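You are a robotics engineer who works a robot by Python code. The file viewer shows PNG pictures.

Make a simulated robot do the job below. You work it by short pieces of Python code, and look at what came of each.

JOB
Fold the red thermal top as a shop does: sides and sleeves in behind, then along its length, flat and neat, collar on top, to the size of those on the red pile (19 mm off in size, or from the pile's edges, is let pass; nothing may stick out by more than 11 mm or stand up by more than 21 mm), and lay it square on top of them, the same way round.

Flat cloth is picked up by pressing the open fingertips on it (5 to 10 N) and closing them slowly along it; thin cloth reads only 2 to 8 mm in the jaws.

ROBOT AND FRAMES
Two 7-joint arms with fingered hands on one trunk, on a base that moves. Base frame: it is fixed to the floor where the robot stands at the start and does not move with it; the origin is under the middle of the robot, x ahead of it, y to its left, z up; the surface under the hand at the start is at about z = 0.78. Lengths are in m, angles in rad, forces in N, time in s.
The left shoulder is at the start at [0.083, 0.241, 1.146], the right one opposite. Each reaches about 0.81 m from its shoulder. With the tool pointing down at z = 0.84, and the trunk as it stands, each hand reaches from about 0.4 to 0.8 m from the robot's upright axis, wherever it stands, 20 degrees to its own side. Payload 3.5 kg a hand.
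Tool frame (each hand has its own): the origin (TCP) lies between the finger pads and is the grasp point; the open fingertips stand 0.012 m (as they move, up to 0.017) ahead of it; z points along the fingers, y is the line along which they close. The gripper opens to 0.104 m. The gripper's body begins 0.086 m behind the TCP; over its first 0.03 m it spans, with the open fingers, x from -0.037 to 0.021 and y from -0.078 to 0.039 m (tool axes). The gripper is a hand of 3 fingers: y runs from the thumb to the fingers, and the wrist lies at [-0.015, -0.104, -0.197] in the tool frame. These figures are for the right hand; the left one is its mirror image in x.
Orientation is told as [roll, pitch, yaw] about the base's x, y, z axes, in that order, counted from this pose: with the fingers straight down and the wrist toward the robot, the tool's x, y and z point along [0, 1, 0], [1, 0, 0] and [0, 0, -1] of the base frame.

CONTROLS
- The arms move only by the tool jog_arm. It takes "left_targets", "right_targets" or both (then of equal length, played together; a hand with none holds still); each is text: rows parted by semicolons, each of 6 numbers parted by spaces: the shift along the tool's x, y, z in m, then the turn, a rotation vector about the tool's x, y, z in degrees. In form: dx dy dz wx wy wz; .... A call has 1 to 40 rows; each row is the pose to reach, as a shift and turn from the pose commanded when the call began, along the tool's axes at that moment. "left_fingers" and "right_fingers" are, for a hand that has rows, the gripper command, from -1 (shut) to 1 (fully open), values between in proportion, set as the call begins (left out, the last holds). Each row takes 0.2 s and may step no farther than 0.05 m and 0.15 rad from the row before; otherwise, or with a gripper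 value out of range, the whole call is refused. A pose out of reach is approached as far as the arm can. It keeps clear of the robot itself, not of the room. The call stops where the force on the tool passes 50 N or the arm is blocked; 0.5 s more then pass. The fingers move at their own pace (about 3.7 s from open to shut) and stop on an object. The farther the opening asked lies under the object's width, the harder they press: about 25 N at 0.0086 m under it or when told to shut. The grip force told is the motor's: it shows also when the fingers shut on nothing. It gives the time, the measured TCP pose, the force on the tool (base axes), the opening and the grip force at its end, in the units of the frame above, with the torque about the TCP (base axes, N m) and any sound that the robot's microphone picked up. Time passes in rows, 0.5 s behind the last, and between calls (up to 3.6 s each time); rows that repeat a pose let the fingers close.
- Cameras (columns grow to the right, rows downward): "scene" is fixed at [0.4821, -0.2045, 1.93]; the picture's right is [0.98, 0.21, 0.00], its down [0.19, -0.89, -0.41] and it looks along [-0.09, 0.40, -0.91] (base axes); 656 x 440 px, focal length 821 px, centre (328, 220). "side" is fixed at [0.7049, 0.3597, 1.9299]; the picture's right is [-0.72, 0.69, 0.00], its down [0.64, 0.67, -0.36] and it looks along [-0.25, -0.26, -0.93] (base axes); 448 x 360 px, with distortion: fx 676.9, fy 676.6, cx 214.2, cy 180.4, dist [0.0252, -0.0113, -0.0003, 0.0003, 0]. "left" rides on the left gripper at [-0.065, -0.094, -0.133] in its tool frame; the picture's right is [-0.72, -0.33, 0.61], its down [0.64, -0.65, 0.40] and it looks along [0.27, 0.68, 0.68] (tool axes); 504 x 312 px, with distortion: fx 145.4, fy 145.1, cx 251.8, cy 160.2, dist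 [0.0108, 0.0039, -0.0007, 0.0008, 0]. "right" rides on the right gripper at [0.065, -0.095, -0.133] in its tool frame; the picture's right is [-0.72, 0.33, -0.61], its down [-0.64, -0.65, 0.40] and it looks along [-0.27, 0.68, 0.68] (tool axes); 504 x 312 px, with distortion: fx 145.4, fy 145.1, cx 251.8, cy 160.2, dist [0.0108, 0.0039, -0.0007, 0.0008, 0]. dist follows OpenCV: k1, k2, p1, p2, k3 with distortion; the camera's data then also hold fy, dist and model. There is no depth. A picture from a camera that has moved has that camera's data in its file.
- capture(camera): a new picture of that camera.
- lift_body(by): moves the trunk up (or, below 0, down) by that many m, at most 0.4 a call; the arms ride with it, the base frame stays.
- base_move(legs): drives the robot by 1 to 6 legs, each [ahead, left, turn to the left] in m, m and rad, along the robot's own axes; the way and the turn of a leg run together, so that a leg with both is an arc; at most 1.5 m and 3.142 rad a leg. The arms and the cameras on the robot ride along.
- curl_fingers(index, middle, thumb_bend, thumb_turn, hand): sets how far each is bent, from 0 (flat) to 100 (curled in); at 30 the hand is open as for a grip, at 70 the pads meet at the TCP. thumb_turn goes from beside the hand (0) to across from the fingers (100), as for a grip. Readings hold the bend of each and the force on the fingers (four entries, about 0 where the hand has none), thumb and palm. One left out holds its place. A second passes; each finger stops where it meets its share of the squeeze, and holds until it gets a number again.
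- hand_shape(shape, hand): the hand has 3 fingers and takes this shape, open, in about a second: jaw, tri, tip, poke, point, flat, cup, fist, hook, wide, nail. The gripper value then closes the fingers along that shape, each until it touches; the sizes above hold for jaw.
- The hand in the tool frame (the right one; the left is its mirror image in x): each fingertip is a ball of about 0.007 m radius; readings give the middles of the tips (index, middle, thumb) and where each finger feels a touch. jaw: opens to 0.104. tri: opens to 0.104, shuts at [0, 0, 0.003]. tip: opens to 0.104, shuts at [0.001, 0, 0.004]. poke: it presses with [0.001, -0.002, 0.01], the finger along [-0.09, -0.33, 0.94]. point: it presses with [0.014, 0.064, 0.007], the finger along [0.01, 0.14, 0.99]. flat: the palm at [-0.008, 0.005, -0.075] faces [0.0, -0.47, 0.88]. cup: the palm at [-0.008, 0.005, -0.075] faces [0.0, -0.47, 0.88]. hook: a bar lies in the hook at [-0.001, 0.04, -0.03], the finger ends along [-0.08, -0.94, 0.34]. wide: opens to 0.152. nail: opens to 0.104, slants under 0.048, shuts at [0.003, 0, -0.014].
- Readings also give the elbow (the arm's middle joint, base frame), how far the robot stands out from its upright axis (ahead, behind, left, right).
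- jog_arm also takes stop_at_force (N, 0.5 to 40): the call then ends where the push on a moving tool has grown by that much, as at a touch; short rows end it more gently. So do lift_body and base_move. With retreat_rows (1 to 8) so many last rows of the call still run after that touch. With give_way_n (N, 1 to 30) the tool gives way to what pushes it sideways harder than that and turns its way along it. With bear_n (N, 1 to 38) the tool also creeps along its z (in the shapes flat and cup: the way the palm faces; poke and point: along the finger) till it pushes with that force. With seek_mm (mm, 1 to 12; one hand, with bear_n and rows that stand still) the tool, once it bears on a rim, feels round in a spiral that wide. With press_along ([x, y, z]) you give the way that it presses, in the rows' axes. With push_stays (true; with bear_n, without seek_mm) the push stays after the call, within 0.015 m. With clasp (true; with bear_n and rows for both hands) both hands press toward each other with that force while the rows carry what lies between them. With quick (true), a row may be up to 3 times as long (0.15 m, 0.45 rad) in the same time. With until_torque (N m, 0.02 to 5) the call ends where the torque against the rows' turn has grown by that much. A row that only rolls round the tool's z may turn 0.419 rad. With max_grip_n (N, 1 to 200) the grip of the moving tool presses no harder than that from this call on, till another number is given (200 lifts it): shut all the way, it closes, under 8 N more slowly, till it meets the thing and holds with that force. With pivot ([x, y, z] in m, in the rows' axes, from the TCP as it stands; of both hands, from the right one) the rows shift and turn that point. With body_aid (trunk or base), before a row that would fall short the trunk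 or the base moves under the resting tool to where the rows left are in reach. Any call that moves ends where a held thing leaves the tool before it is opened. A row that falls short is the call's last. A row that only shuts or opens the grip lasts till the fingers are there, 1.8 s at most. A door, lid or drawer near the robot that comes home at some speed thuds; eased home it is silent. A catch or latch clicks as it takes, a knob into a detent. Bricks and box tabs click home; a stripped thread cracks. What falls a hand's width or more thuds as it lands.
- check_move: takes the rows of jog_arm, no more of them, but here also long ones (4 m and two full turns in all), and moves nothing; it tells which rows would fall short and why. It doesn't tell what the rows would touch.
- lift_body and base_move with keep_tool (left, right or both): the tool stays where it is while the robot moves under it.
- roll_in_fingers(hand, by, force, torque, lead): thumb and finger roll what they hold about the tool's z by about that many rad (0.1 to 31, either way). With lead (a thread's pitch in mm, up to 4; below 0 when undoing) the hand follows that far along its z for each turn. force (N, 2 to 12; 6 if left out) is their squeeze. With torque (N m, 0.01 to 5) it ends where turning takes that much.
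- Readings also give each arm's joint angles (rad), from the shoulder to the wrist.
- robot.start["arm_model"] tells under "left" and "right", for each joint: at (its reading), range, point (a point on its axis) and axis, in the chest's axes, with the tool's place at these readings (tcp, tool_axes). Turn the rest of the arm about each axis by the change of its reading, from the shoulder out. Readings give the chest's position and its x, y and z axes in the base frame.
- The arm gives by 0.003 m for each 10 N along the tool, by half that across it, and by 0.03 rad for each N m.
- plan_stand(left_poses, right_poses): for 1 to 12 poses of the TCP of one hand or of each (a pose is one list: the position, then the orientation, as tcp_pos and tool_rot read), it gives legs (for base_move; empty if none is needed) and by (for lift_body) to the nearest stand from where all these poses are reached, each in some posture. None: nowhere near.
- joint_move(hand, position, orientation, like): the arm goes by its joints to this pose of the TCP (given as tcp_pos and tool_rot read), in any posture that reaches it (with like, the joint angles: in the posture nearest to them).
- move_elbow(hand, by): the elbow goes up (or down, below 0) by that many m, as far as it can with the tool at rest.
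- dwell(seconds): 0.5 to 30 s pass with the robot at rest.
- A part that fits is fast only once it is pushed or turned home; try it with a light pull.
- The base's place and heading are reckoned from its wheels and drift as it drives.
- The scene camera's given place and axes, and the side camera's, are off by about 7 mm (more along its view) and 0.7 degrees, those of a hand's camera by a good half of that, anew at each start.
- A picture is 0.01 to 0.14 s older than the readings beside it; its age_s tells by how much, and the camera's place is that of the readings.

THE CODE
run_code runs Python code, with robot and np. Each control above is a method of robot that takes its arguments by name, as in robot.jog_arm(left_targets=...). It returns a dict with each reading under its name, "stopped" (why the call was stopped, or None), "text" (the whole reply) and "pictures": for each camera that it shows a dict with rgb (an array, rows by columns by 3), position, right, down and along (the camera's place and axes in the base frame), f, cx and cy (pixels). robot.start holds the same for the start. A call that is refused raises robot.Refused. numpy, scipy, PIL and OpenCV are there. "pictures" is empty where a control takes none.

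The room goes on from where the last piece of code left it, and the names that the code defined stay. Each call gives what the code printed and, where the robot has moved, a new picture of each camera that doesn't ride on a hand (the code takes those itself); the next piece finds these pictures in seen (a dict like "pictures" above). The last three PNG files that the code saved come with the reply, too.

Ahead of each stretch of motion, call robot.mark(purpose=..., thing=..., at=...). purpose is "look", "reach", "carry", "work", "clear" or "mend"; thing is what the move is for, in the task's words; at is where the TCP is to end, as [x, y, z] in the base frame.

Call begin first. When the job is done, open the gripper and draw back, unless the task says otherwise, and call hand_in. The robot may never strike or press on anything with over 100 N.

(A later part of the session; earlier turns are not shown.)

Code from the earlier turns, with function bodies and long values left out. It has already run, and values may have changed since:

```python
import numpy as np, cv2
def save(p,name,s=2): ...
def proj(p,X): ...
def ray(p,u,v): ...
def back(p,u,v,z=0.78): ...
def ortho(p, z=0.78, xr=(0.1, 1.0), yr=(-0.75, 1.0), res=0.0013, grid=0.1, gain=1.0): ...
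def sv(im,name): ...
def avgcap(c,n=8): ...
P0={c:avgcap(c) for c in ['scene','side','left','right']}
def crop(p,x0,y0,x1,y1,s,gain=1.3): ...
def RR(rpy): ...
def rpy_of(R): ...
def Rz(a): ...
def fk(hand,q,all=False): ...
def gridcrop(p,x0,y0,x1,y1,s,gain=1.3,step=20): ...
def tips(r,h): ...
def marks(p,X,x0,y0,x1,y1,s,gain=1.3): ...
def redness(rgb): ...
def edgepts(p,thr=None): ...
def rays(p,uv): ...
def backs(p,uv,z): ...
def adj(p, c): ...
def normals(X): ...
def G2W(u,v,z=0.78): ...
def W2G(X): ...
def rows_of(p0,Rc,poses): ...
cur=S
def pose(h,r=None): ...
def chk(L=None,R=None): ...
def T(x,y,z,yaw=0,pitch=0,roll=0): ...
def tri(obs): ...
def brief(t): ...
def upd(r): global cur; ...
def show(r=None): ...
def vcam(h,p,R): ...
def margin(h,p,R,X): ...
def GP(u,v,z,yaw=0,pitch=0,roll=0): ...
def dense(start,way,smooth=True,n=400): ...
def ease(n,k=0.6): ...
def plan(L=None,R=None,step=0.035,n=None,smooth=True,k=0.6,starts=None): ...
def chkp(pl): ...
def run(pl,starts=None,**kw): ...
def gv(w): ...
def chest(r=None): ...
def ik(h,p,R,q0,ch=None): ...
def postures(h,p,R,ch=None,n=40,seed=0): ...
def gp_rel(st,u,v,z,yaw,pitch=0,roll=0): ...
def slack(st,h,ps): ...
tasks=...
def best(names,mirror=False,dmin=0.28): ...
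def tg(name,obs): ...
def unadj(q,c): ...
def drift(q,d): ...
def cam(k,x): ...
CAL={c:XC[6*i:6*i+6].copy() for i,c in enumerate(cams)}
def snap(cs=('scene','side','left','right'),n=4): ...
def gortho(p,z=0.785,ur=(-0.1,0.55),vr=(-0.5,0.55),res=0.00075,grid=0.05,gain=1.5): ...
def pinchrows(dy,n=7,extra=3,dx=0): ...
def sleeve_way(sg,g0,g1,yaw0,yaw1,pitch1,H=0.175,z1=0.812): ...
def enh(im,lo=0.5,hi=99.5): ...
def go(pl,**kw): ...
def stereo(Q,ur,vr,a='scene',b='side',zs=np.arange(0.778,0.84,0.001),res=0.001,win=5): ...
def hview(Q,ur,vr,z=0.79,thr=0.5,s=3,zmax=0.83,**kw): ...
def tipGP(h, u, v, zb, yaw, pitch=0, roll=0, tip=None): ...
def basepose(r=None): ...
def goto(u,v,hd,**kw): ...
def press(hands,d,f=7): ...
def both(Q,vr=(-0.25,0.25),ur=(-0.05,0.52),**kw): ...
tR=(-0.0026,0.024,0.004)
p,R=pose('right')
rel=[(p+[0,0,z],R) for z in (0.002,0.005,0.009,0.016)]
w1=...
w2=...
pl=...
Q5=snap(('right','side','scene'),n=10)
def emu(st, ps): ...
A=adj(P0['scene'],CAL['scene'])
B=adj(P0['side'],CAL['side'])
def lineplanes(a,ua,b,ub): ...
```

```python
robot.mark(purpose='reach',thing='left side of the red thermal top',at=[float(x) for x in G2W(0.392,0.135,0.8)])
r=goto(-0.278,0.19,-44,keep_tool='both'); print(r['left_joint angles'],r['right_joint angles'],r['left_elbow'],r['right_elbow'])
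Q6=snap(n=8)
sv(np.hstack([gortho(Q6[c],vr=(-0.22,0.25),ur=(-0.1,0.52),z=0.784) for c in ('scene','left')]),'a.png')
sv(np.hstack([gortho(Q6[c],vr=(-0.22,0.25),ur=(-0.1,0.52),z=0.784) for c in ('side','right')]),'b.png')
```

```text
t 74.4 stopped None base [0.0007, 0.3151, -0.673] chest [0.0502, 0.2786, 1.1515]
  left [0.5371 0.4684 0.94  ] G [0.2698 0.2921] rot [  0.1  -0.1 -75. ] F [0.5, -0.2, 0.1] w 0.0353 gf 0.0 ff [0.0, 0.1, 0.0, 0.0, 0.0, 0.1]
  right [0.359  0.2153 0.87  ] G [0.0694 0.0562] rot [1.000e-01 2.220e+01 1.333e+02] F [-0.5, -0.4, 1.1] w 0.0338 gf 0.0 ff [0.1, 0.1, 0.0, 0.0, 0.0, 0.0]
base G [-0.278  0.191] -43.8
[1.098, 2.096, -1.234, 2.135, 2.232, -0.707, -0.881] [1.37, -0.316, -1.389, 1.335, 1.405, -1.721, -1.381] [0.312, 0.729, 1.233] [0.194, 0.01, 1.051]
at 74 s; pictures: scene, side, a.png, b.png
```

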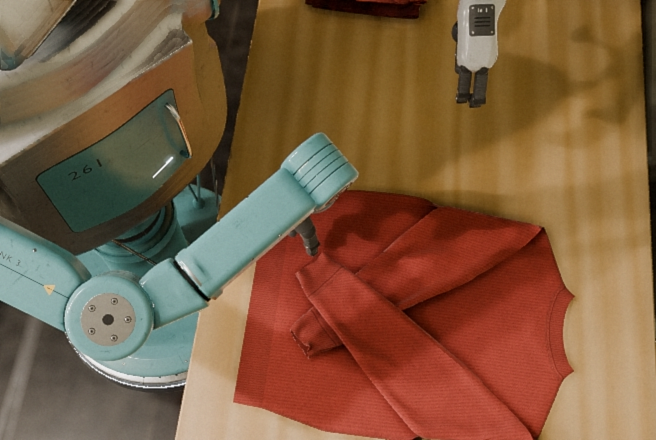

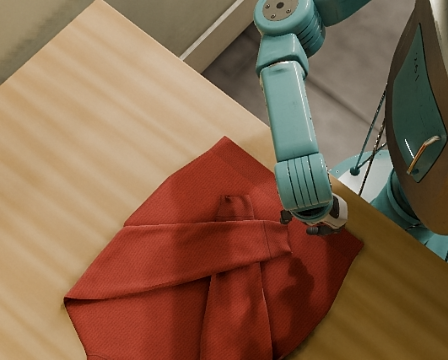

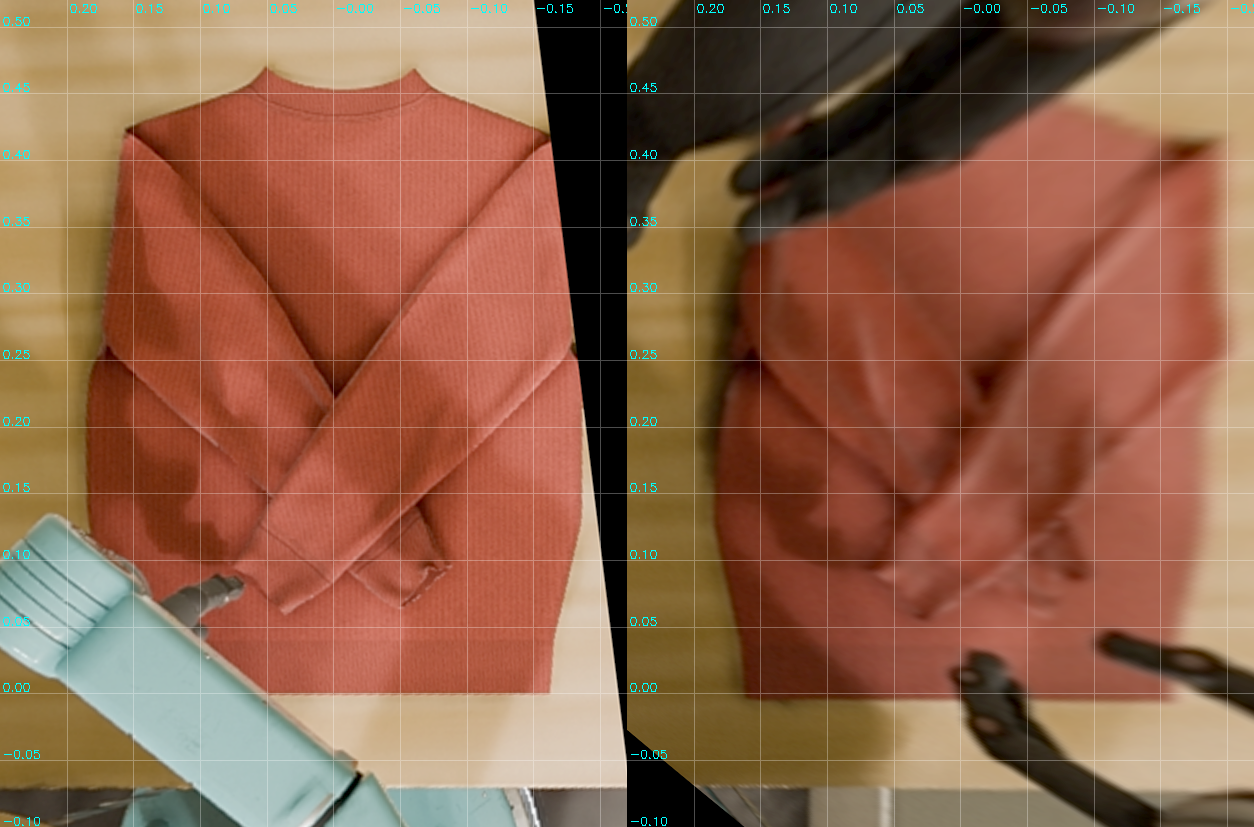

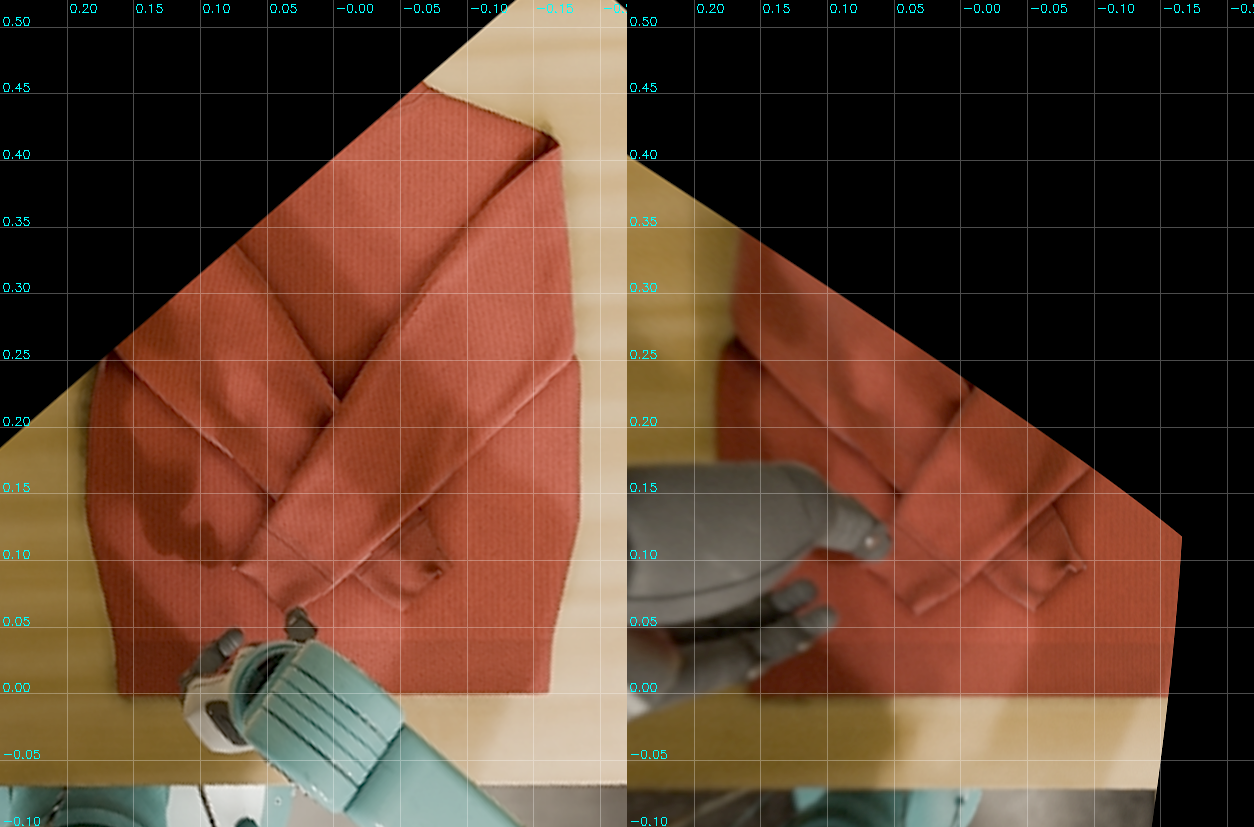

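```python
gL=GP(0.3845,0.1405,0.808,-114,-4); gR=GP(0.0215,0.1365,0.804,125)
pl=plan(L=[GP(0.35,0.2,0.885,-103,-2),GP(0.383,0.143,0.835,-113,-4),gL],R=[GP(0.03,0.125,0.84,126,4),gR],step=0.027)
r=go(pl,left_fingers=gv(0.039),right_fingers=gv(0.029))
Q6=snap(n=6)
def foot(h,z): X=tips(cur,h).copy(); X[:,2]=z; return X
print(W2G(tips(cur,'left')).round(3),tips(cur,'left')[:,2],W2G(tips(cur,'right')).round(3))
sv(np.hstack([marks(Q6['left'],foot('left',0.786),190,130,330,260,5.5,1.5),marks(Q6['right'],foot('right',0.784),174,130,314,260,5.5,1.7)]),'a.png')
sv(marks(Q6['scene'],np.vstack([tips(cur,'left'),tips(cur,'right')]),220,130,600,300,4),'b.png')
```

```text
t 77.0 stopped None base [0.0006, 0.315, -0.673] chest [0.05, 0.2783, 1.1515]
  left [0.6654 0.3275 0.808 ] G [0.3847 0.1401] rot [-1.000e-01 -4.000e+00 -1.086e+02] F [0.0, 0.3, 0.2] w 0.0394 gf 0.2 ff [0.1, 0.1, 0.0, 0.0, 0.0, 0.0]
  right [0.3033 0.2906 0.8038] G [0.0208 0.1363] rot [ -0.2  -0.2 130.2] F [0.5, -0.1, 0.3] w 0.0276 gf 0.1 ff [0.0, 0.0, 0.0, 0.1, 0.0, 0.1]
[[0.369 0.118]
 [0.384 0.111]
 [0.396 0.166]] [0.8059886  0.80554168 0.80331984] [[0.004 0.151]
 [0.017 0.16 ]
 [0.034 0.118]]
at 77 s; pictures: scene, side, a.png, b.png
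```

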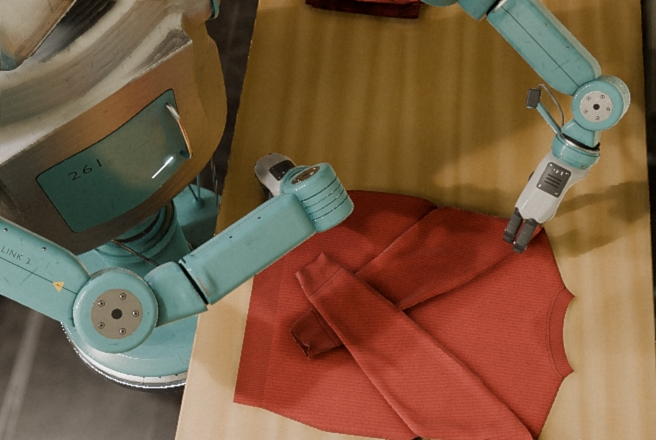

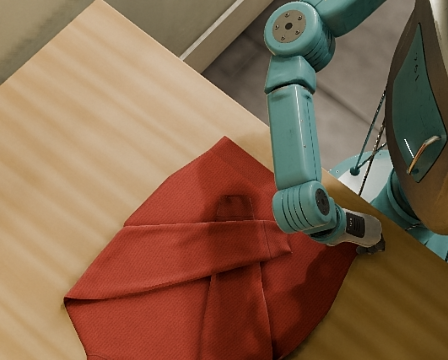

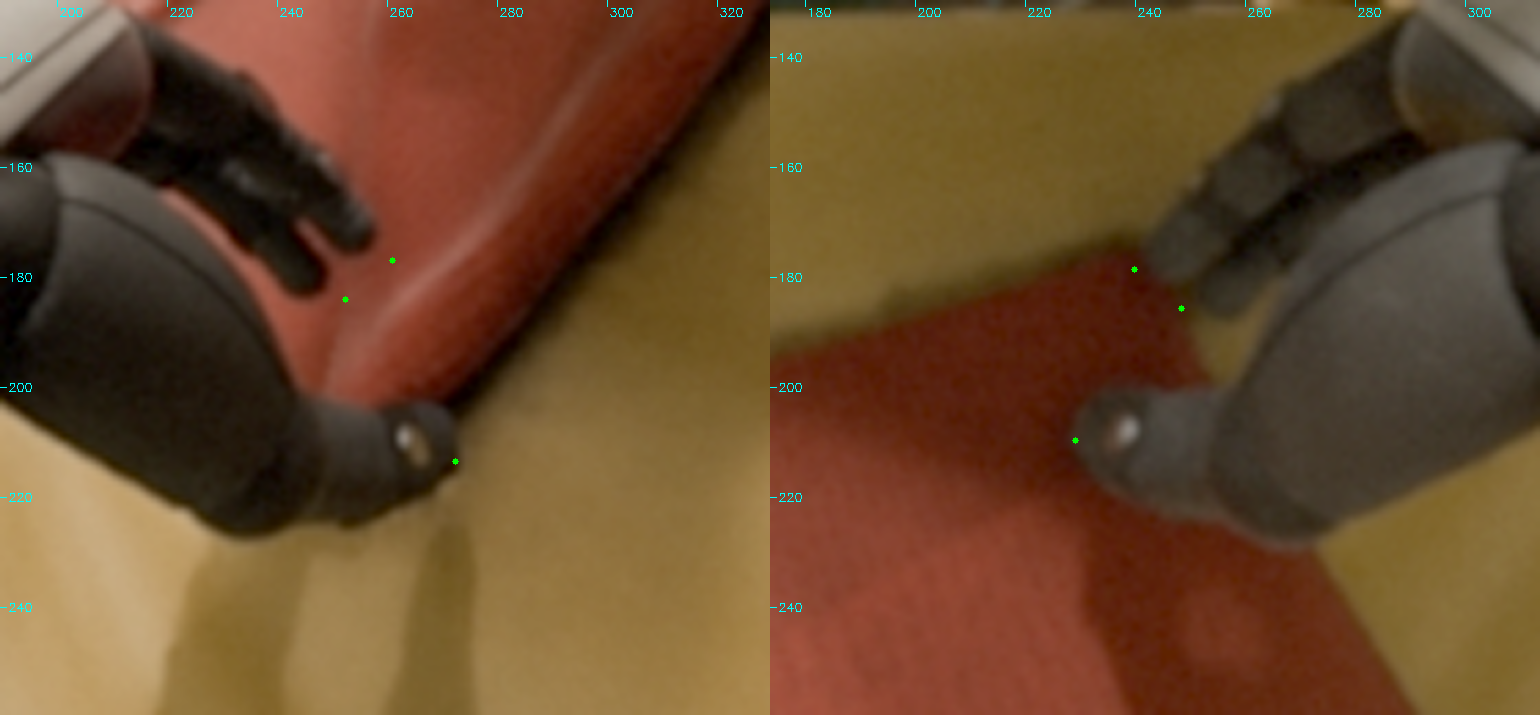

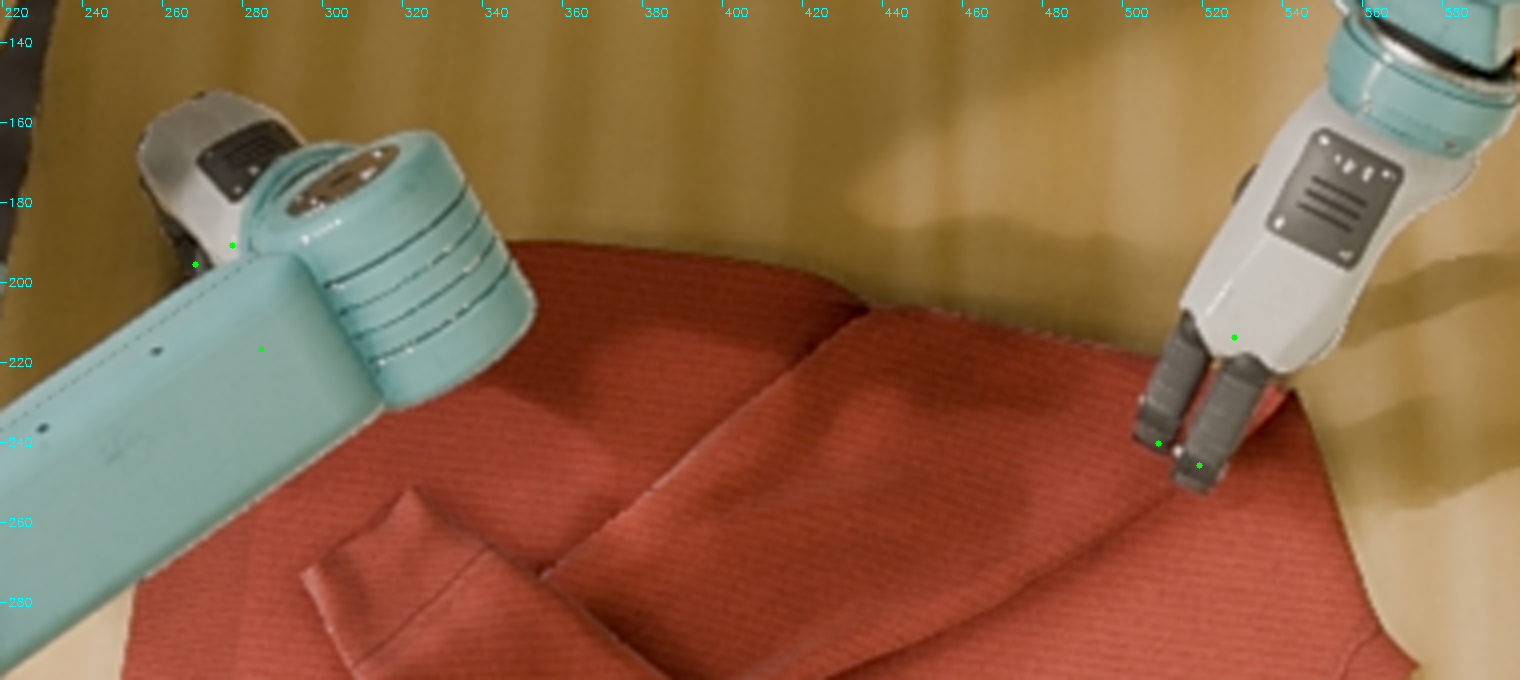

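```python
show()
def press2(d,f=7):
    kw={h+'_targets':'; '.join(f'0 0 {x:.4f} 0 0 0' for x in (a*0.6,a,a,a,a,a)) for h,a in d.items()}
    r=upd(robot.jog_arm(bear_n=f,**kw)); show(); return r
press2({'left':0.011,'right':0.007})
Qa=snap(('left','right'))
r=upd(robot.jog_arm(left_targets=pinchrows(0.019,7,3),right_targets=pinchrows(-0.013,5,5),left_fingers=-1,right_fingers=-1,bear_n=7)); show(); print(r['left_fingertips'],r['right_fingertips'])
Q6=snap(n=6)
def hands(Q,s=5.5,g=1.7): return np.hstack([gridcrop(Q['left'],190,130,330,260,s,g),gridcrop(Q['right'],174,130,314,260,s,g)])
sv(np.vstack([hands(Qa),hands(Q6)]),'a.png')
sv(gridcrop(Q6['scene'],220,130,600,300,4),'b.png')
```

```text
t 77.0 stopped None base [0.0006, 0.315, -0.673] chest [0.05, 0.2783, 1.1515]
  left [0.6654 0.3275 0.808 ] G [0.3847 0.1401] rot [-1.000e-01 -4.000e+00 -1.086e+02] F [0.0, 0.3, 0.2] w 0.0394 gf 0.2 ff [0.1, 0.1, 0.0, 0.0, 0.0, 0.0]
  right [0.3033 0.2906 0.8038] G [0.0208 0.1363] rot [ -0.2  -0.2 130.2] F [0.5, -0.1, 0.3] w 0.0276 gf 0.1 ff [0.0, 0.0, 0.0, 0.1, 0.0, 0.1]
t 78.7 stopped None base [0.0006, 0.315, -0.673] chest [0.049, 0.2784, 1.1516]
  left [0.6649 0.3269 0.7941] G [0.3842 0.1396] rot [   0.    -3.8 -108.5] F [0.0, 0.6, 8.4] w 0.0363 gf 0.0 ff [0.1, 0.0, 0.0, 0.1, 7.8, 0.1]
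  right [0.3035 0.2913 0.7928] G [0.021 0.137] rot [-3.000e-01 -1.000e-01  1.302e+02] F [-0.1, -0.4, 7.3] w 0.0295 gf 0.1 ff [0.0, 0.1, 0.0, 0.0, 0.1, 0.1]
left_mean force [0.18, 0.95, 8.07]
right_mean force [0.07, -0.66, 7.28]
t 81.2 stopped None base [0.0007, 0.315, -0.673] chest [0.0491, 0.2784, 1.1516]
  left [0.6587 0.3079 0.7938] G [0.3763 0.1212] rot [   0.    -4.1 -108.5] F [-0.7, 0.3, 6.6] w 0.0 gf 24.9 ff [0.0, 0.0, 0.0, 0.1, 1.3, 0.0]
  right [0.3119 0.2822 0.7937] G [0.0286 0.1271] rot [ -0.4  -0.2 130.2] F [-0.1, 0.5, 6.9] w 0.0 gf 25.4 ff [0.0, 0.0, 0.0, 0.1, 0.0, 0.0]
left_mean force [-0.22, 0.34, 7.04]
right_mean force [-0.97, 0.22, 7.22]
[[-0.0062, 0.0024, 0.0041], [0.0107, 0.0019, 0.0033], [-0.0007, -0.0118, 0.0042]] [[0.0055, 0.0043, 0.0053], [-0.0121, 0.0029, 0.0053], [0.0001, -0.0098, 0.004]]
at 81 s; pictures: scene, side, a.png, b.png
```

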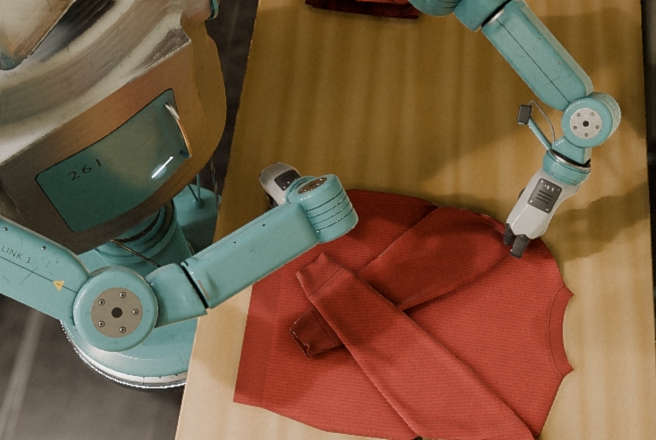

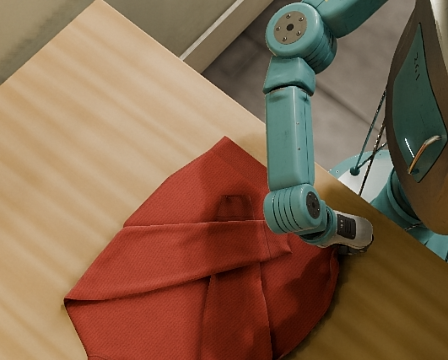

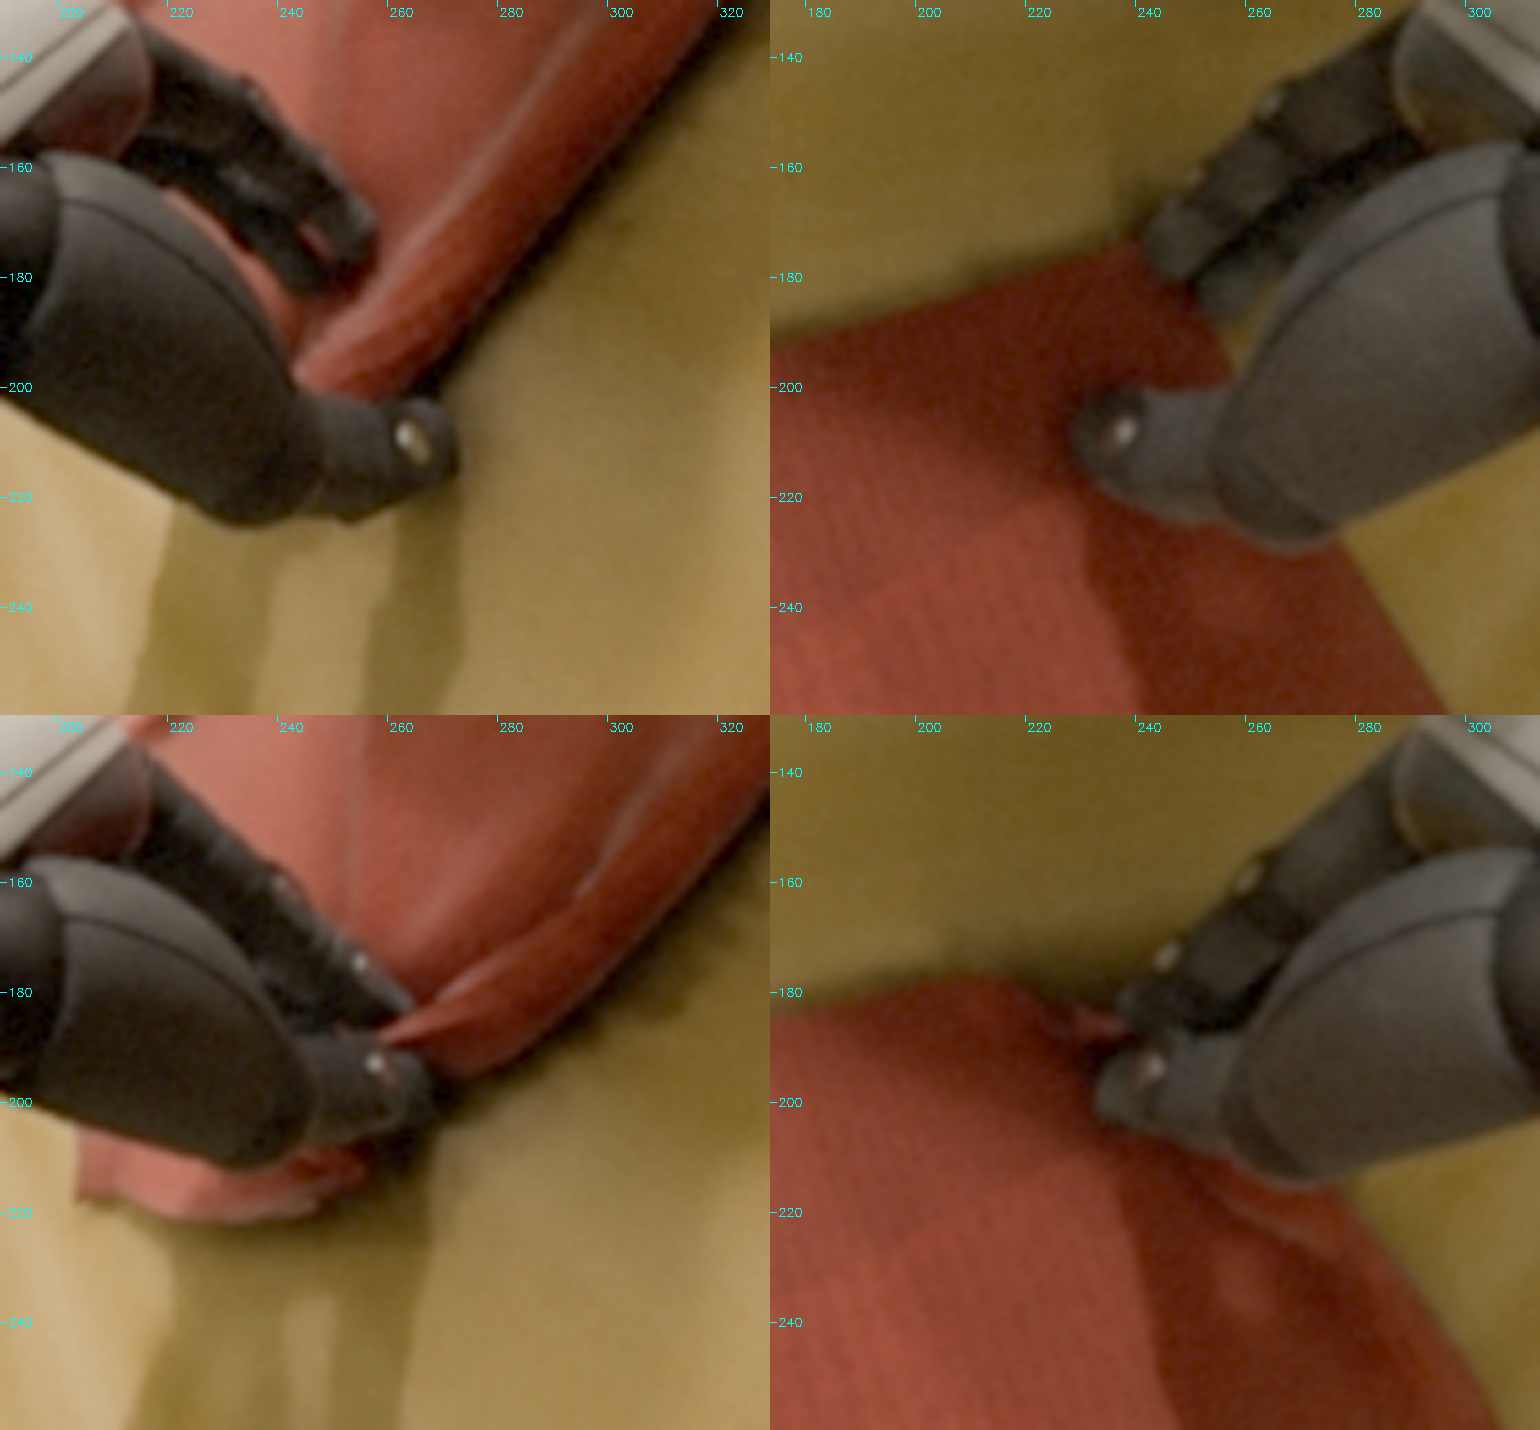

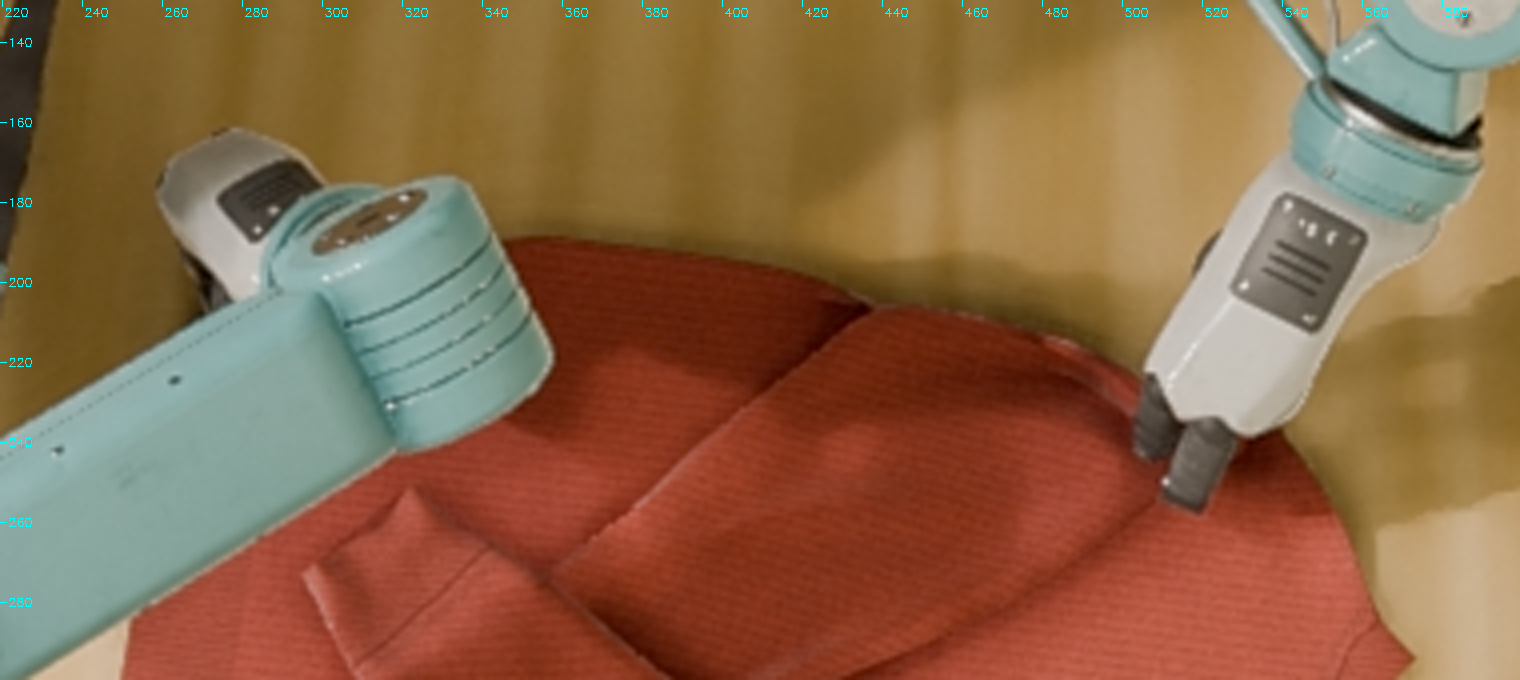

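```python
wL=[GP(0.378,0.118,0.812,-110,0),GP(0.382,0.10,0.836,-100,8),GP(0.384,0.075,0.845,-88,16)]
wR=[GP(0.027,0.124,0.810,120,-2),GP(0.023,0.106,0.832,106,-8),GP(0.021,0.08,0.84,90,-15)]
robot.mark(purpose='work',thing='left side of the red thermal top',at=[float(x) for x in G2W(0.382,0.05,0.82)])
r=go(plan(L=wL,R=wR,step=0.02,k=0.4))
Q6=snap(n=6)
sv(np.hstack([gridcrop(Q6['left'],170,20,420,280,3,1.7),gridcrop(Q6['right'],84,50,334,310,3,1.7)]),'a.png')
sv(gridcrop(Q6['scene'],220,130,600,400,4),'b.png')
sv(gridcrop(Q6['side'],180,170,400,360,5),'c.png')
```

```text
t 83.9 stopped None base [0.0006, 0.315, -0.673] chest [0.0501, 0.2785, 1.1517]
  left [0.6701 0.263  0.8416] G [0.3835 0.0755] rot [  0.1  16.2 -83.1] F [-0.1, 0.6, -0.6] w 0.0 gf 25.1 ff [0.0, 0.1, 0.0, 0.0, 0.0, 0.0]
  right [0.309  0.2336 0.8377] G [0.0213 0.079 ] rot [  0.2 -14.7  95.4] F [1.3, 0.1, -1.6] w 0.0 gf 25.3 ff [0.0, 0.1, 0.0, 0.0, 0.0, 0.0]
at 84 s; pictures: scene, side, a.png, b.png, c.png
```

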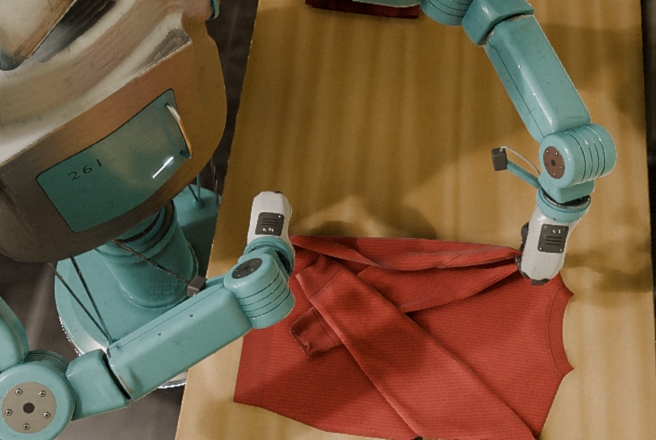

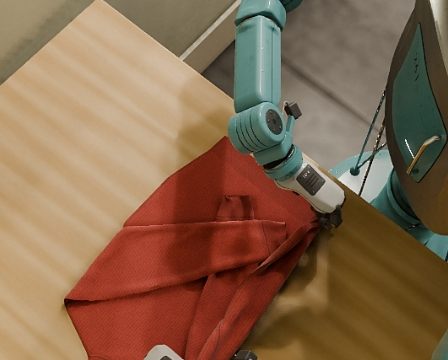

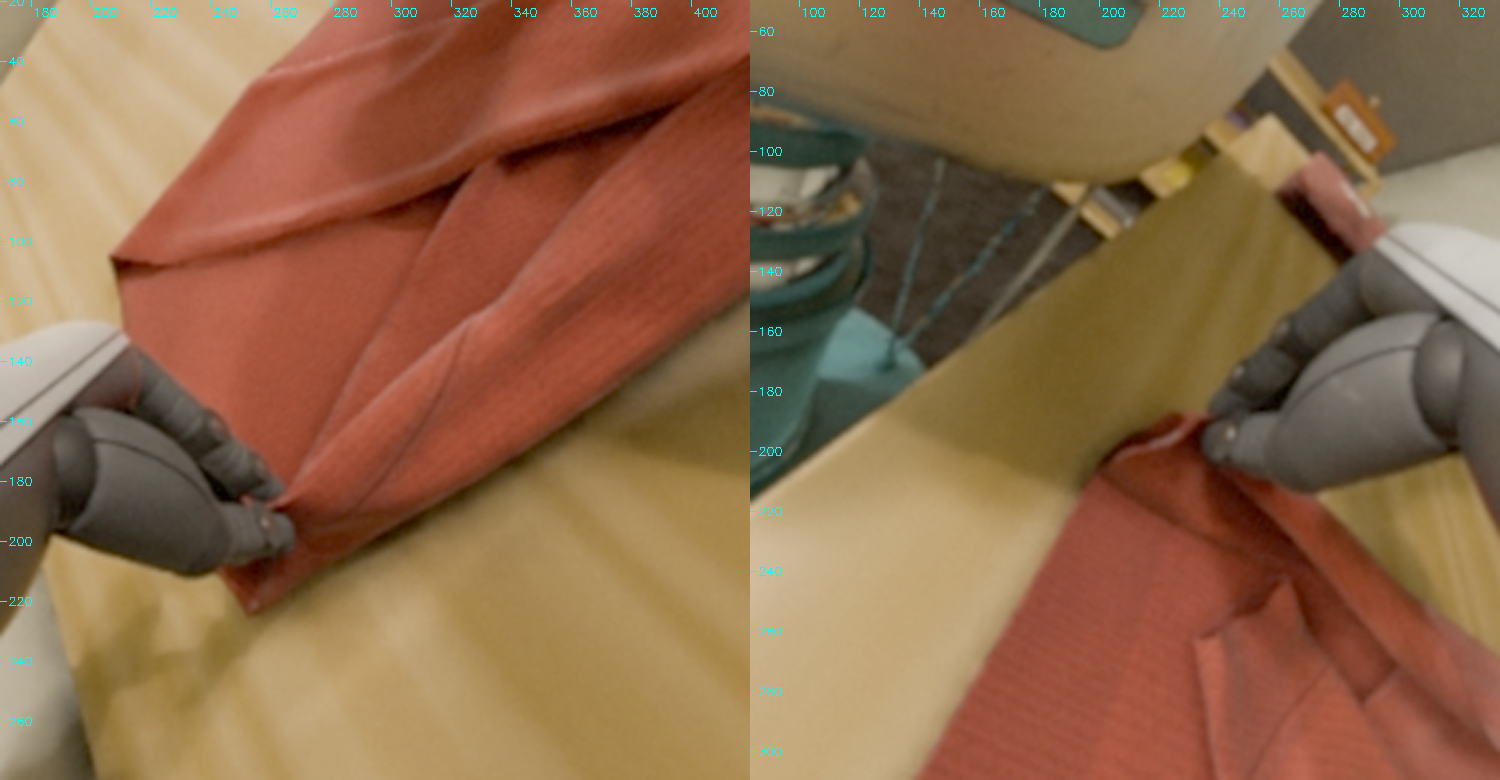

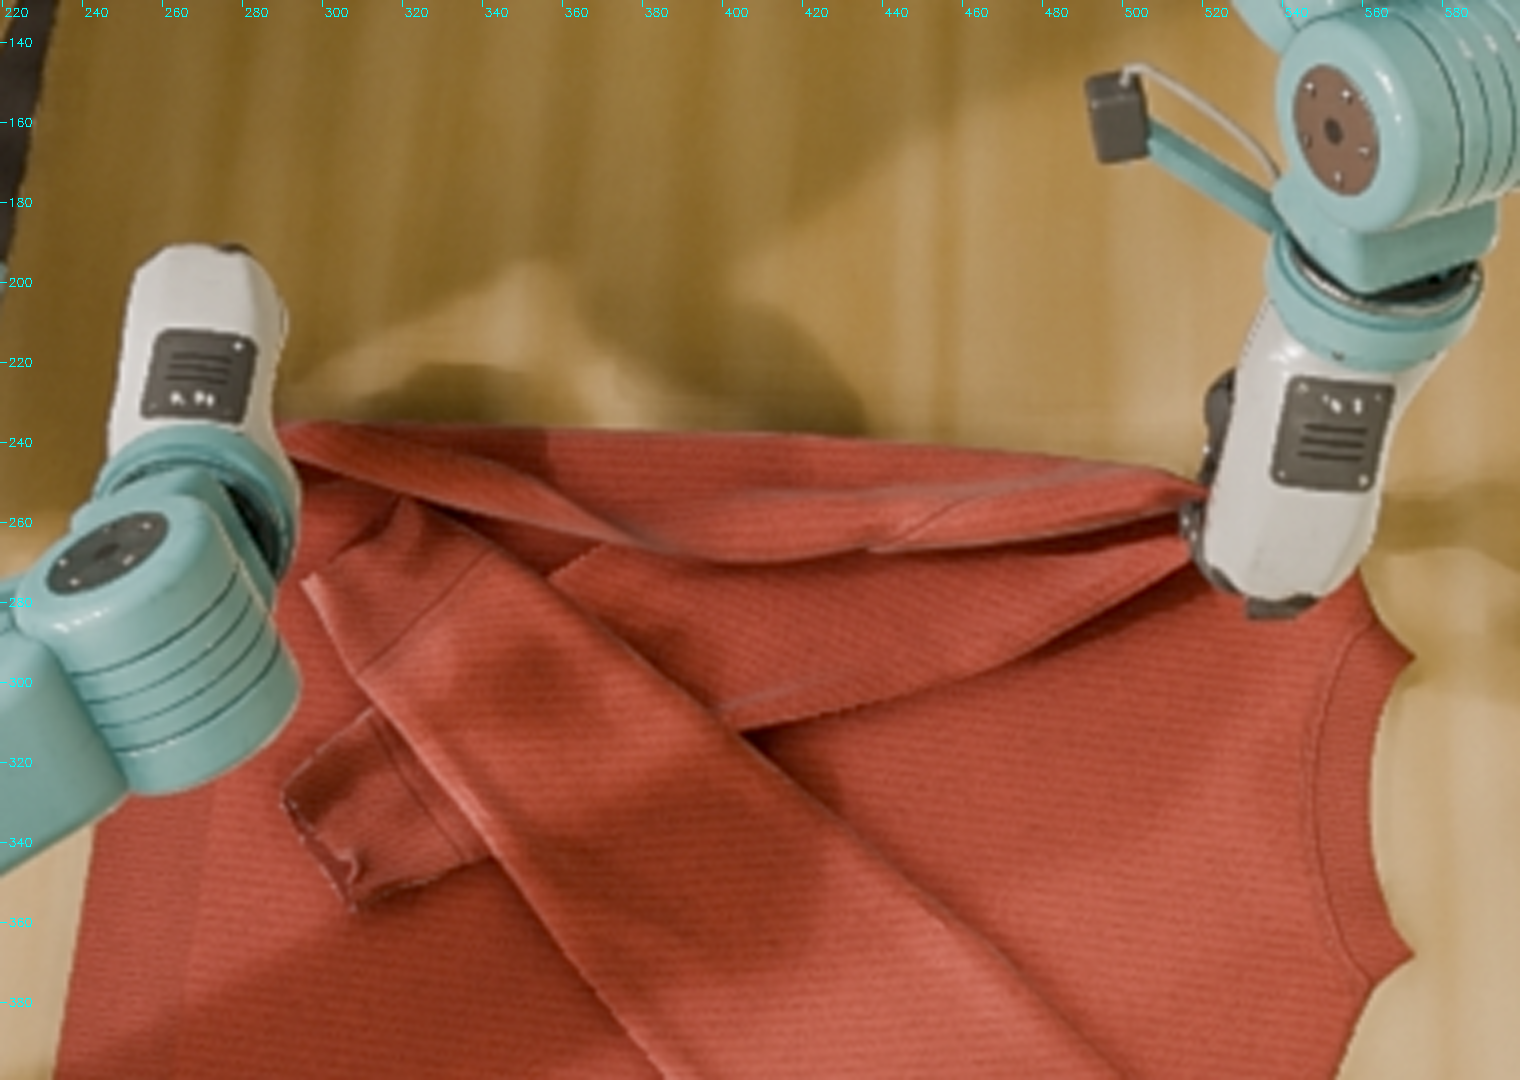

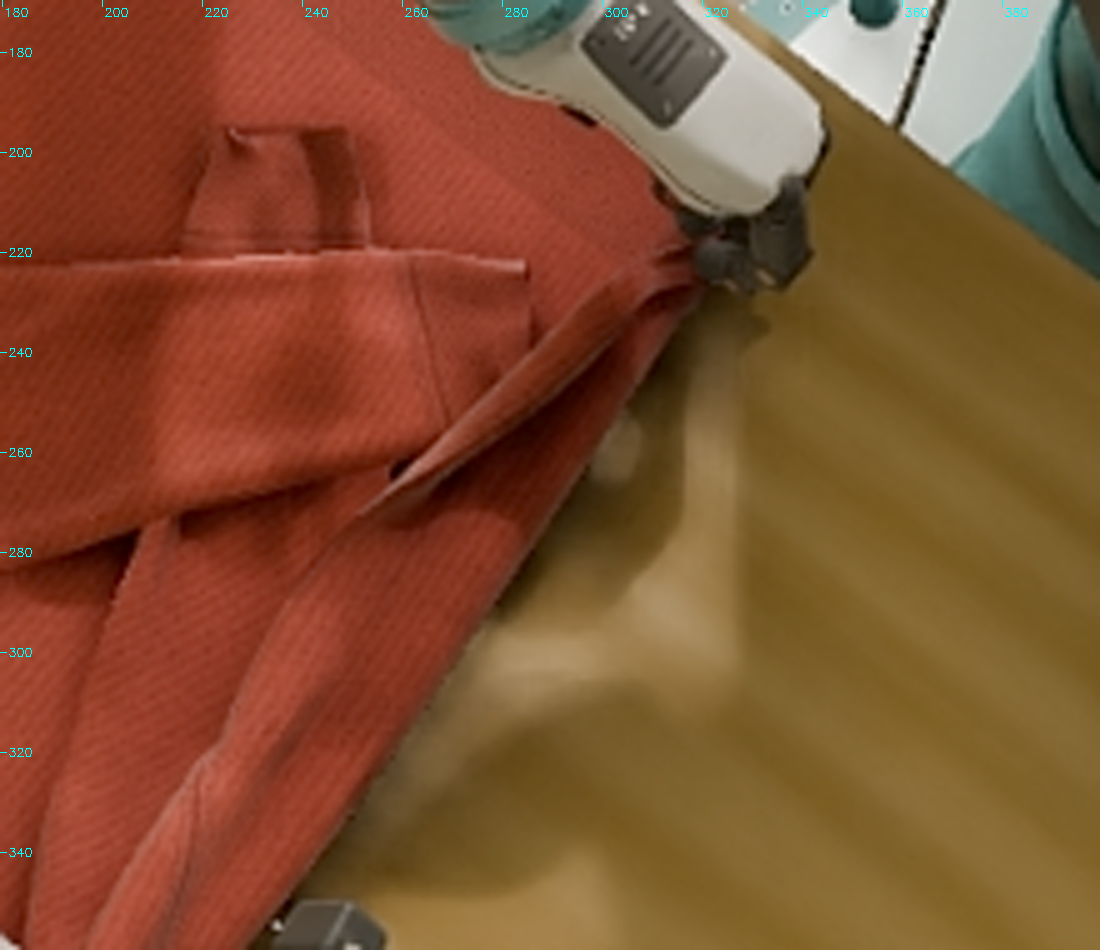

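```python
Q6=snap(('scene','side'),n=10)
sv(both(Q6,vr=(-0.1,0.2),ur=(-0.03,0.5),z=0.79,res=0.0005,grid=0.025),'a.png')
sv(hview(Q6,(0.02,0.32),(-0.03,0.15),s=3,zmax=0.85,zs=np.arange(0.778,0.86,0.001),win=4),'b.png')
```

```text
at 84 s; pictures: a.png, b.png
```

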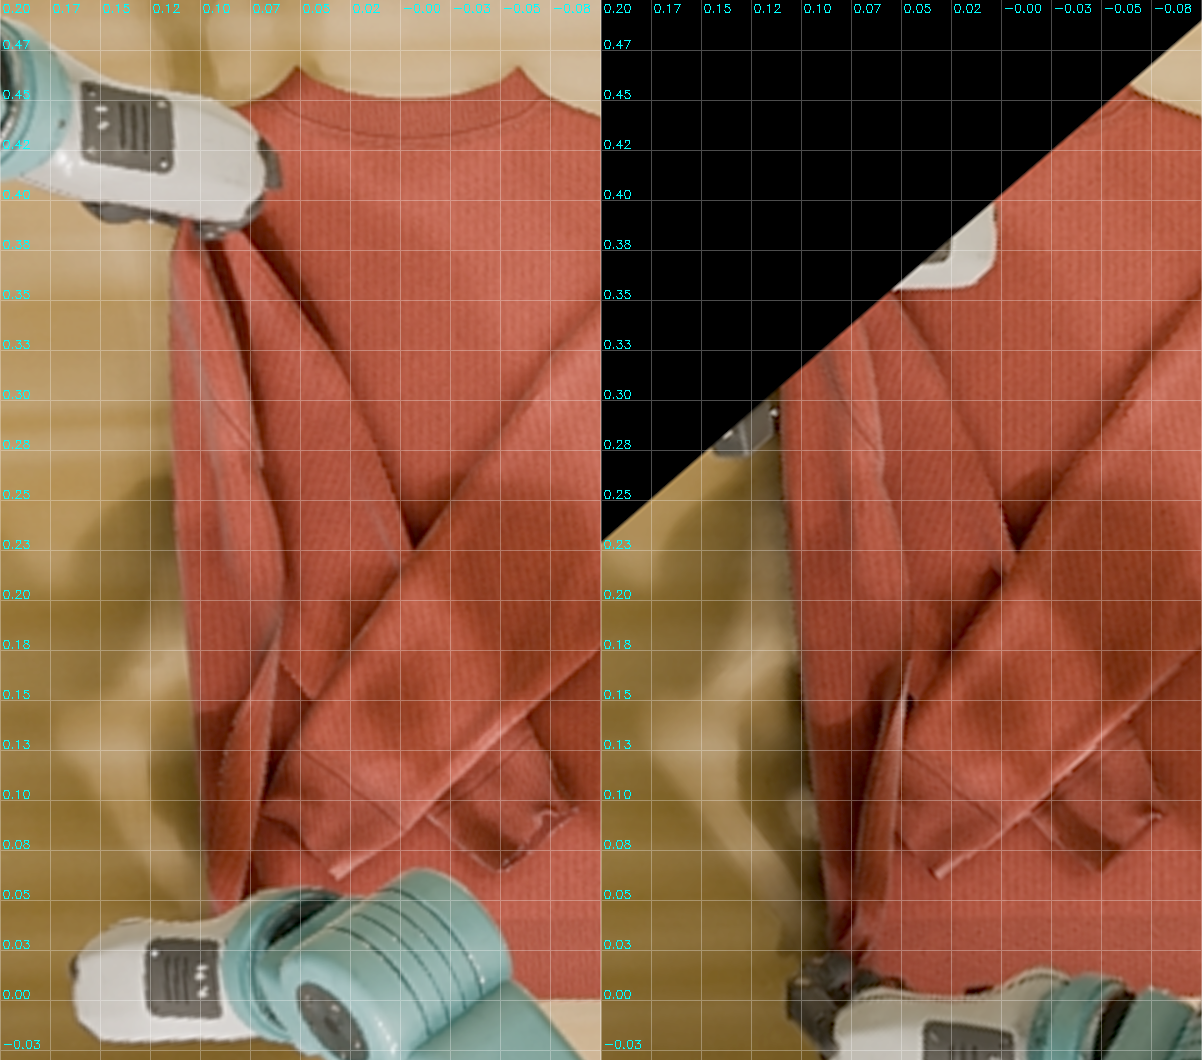

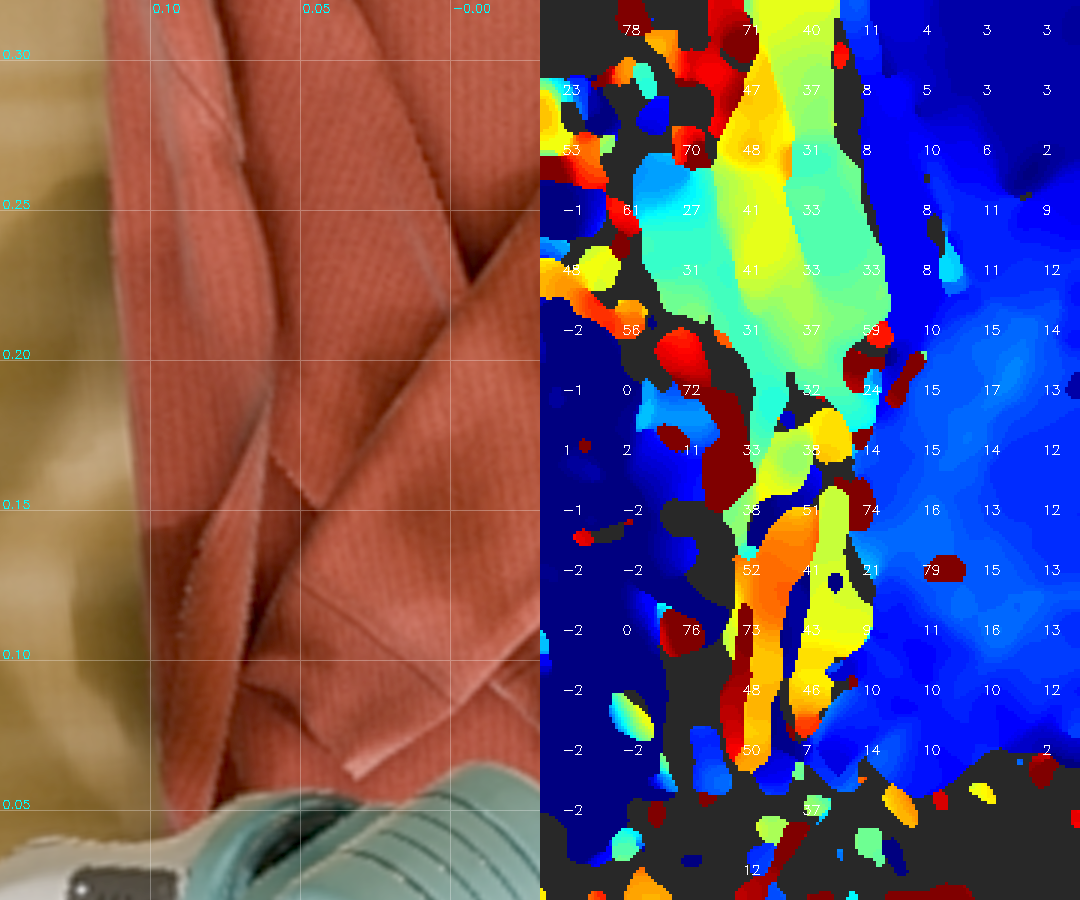

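```python
wL=[GP(0.385,0.052,0.833,-77,24),GP(0.386,0.036,0.812,-67,32)]
wR=[GP(0.019,0.06,0.828,74,-22),GP(0.018,0.052,0.807,58,-28)]
r=go(plan(L=wL,R=wR,step=0.02,k=0.5))
Q6=snap(n=8)
sv(np.hstack([gridcrop(Q6['left'],170,20,420,280,3,1.7),gridcrop(Q6['right'],84,50,334,310,3,1.7)]),'a.png')
sv(both(Q6,vr=(-0.1,0.2),ur=(-0.03,0.5),z=0.795,res=0.0005,grid=0.025),'b.png')
sv(hview(Q6,(0.02,0.32),(-0.03,0.15),s=3,zmax=0.85,zs=np.arange(0.778,0.84,0.001),win=4),'c.png')
```

```text
t 86.7 stopped None base [0.0007, 0.315, -0.673] chest [0.0499, 0.2783, 1.1519]
  left [0.6758 0.2241 0.8122] G [0.3857 0.0362] rot [  0.3  31.9 -61.6] F [-0.5, 0.8, 0.0] w 0.0 gf 25.2 ff [0.1, 0.1, 0.1, 0.1, 0.1, 0.1]
  right [0.3075 0.2063 0.8065] G [0.0173 0.0519] rot [  0.  -28.   63.1] F [2.6, 0.3, -2.1] w 0.0 gf 25.0 ff [0.0, 0.1, 0.0, 0.1, 0.0, 0.0]
at 87 s; pictures: scene, side, a.png, b.png, c.png
```

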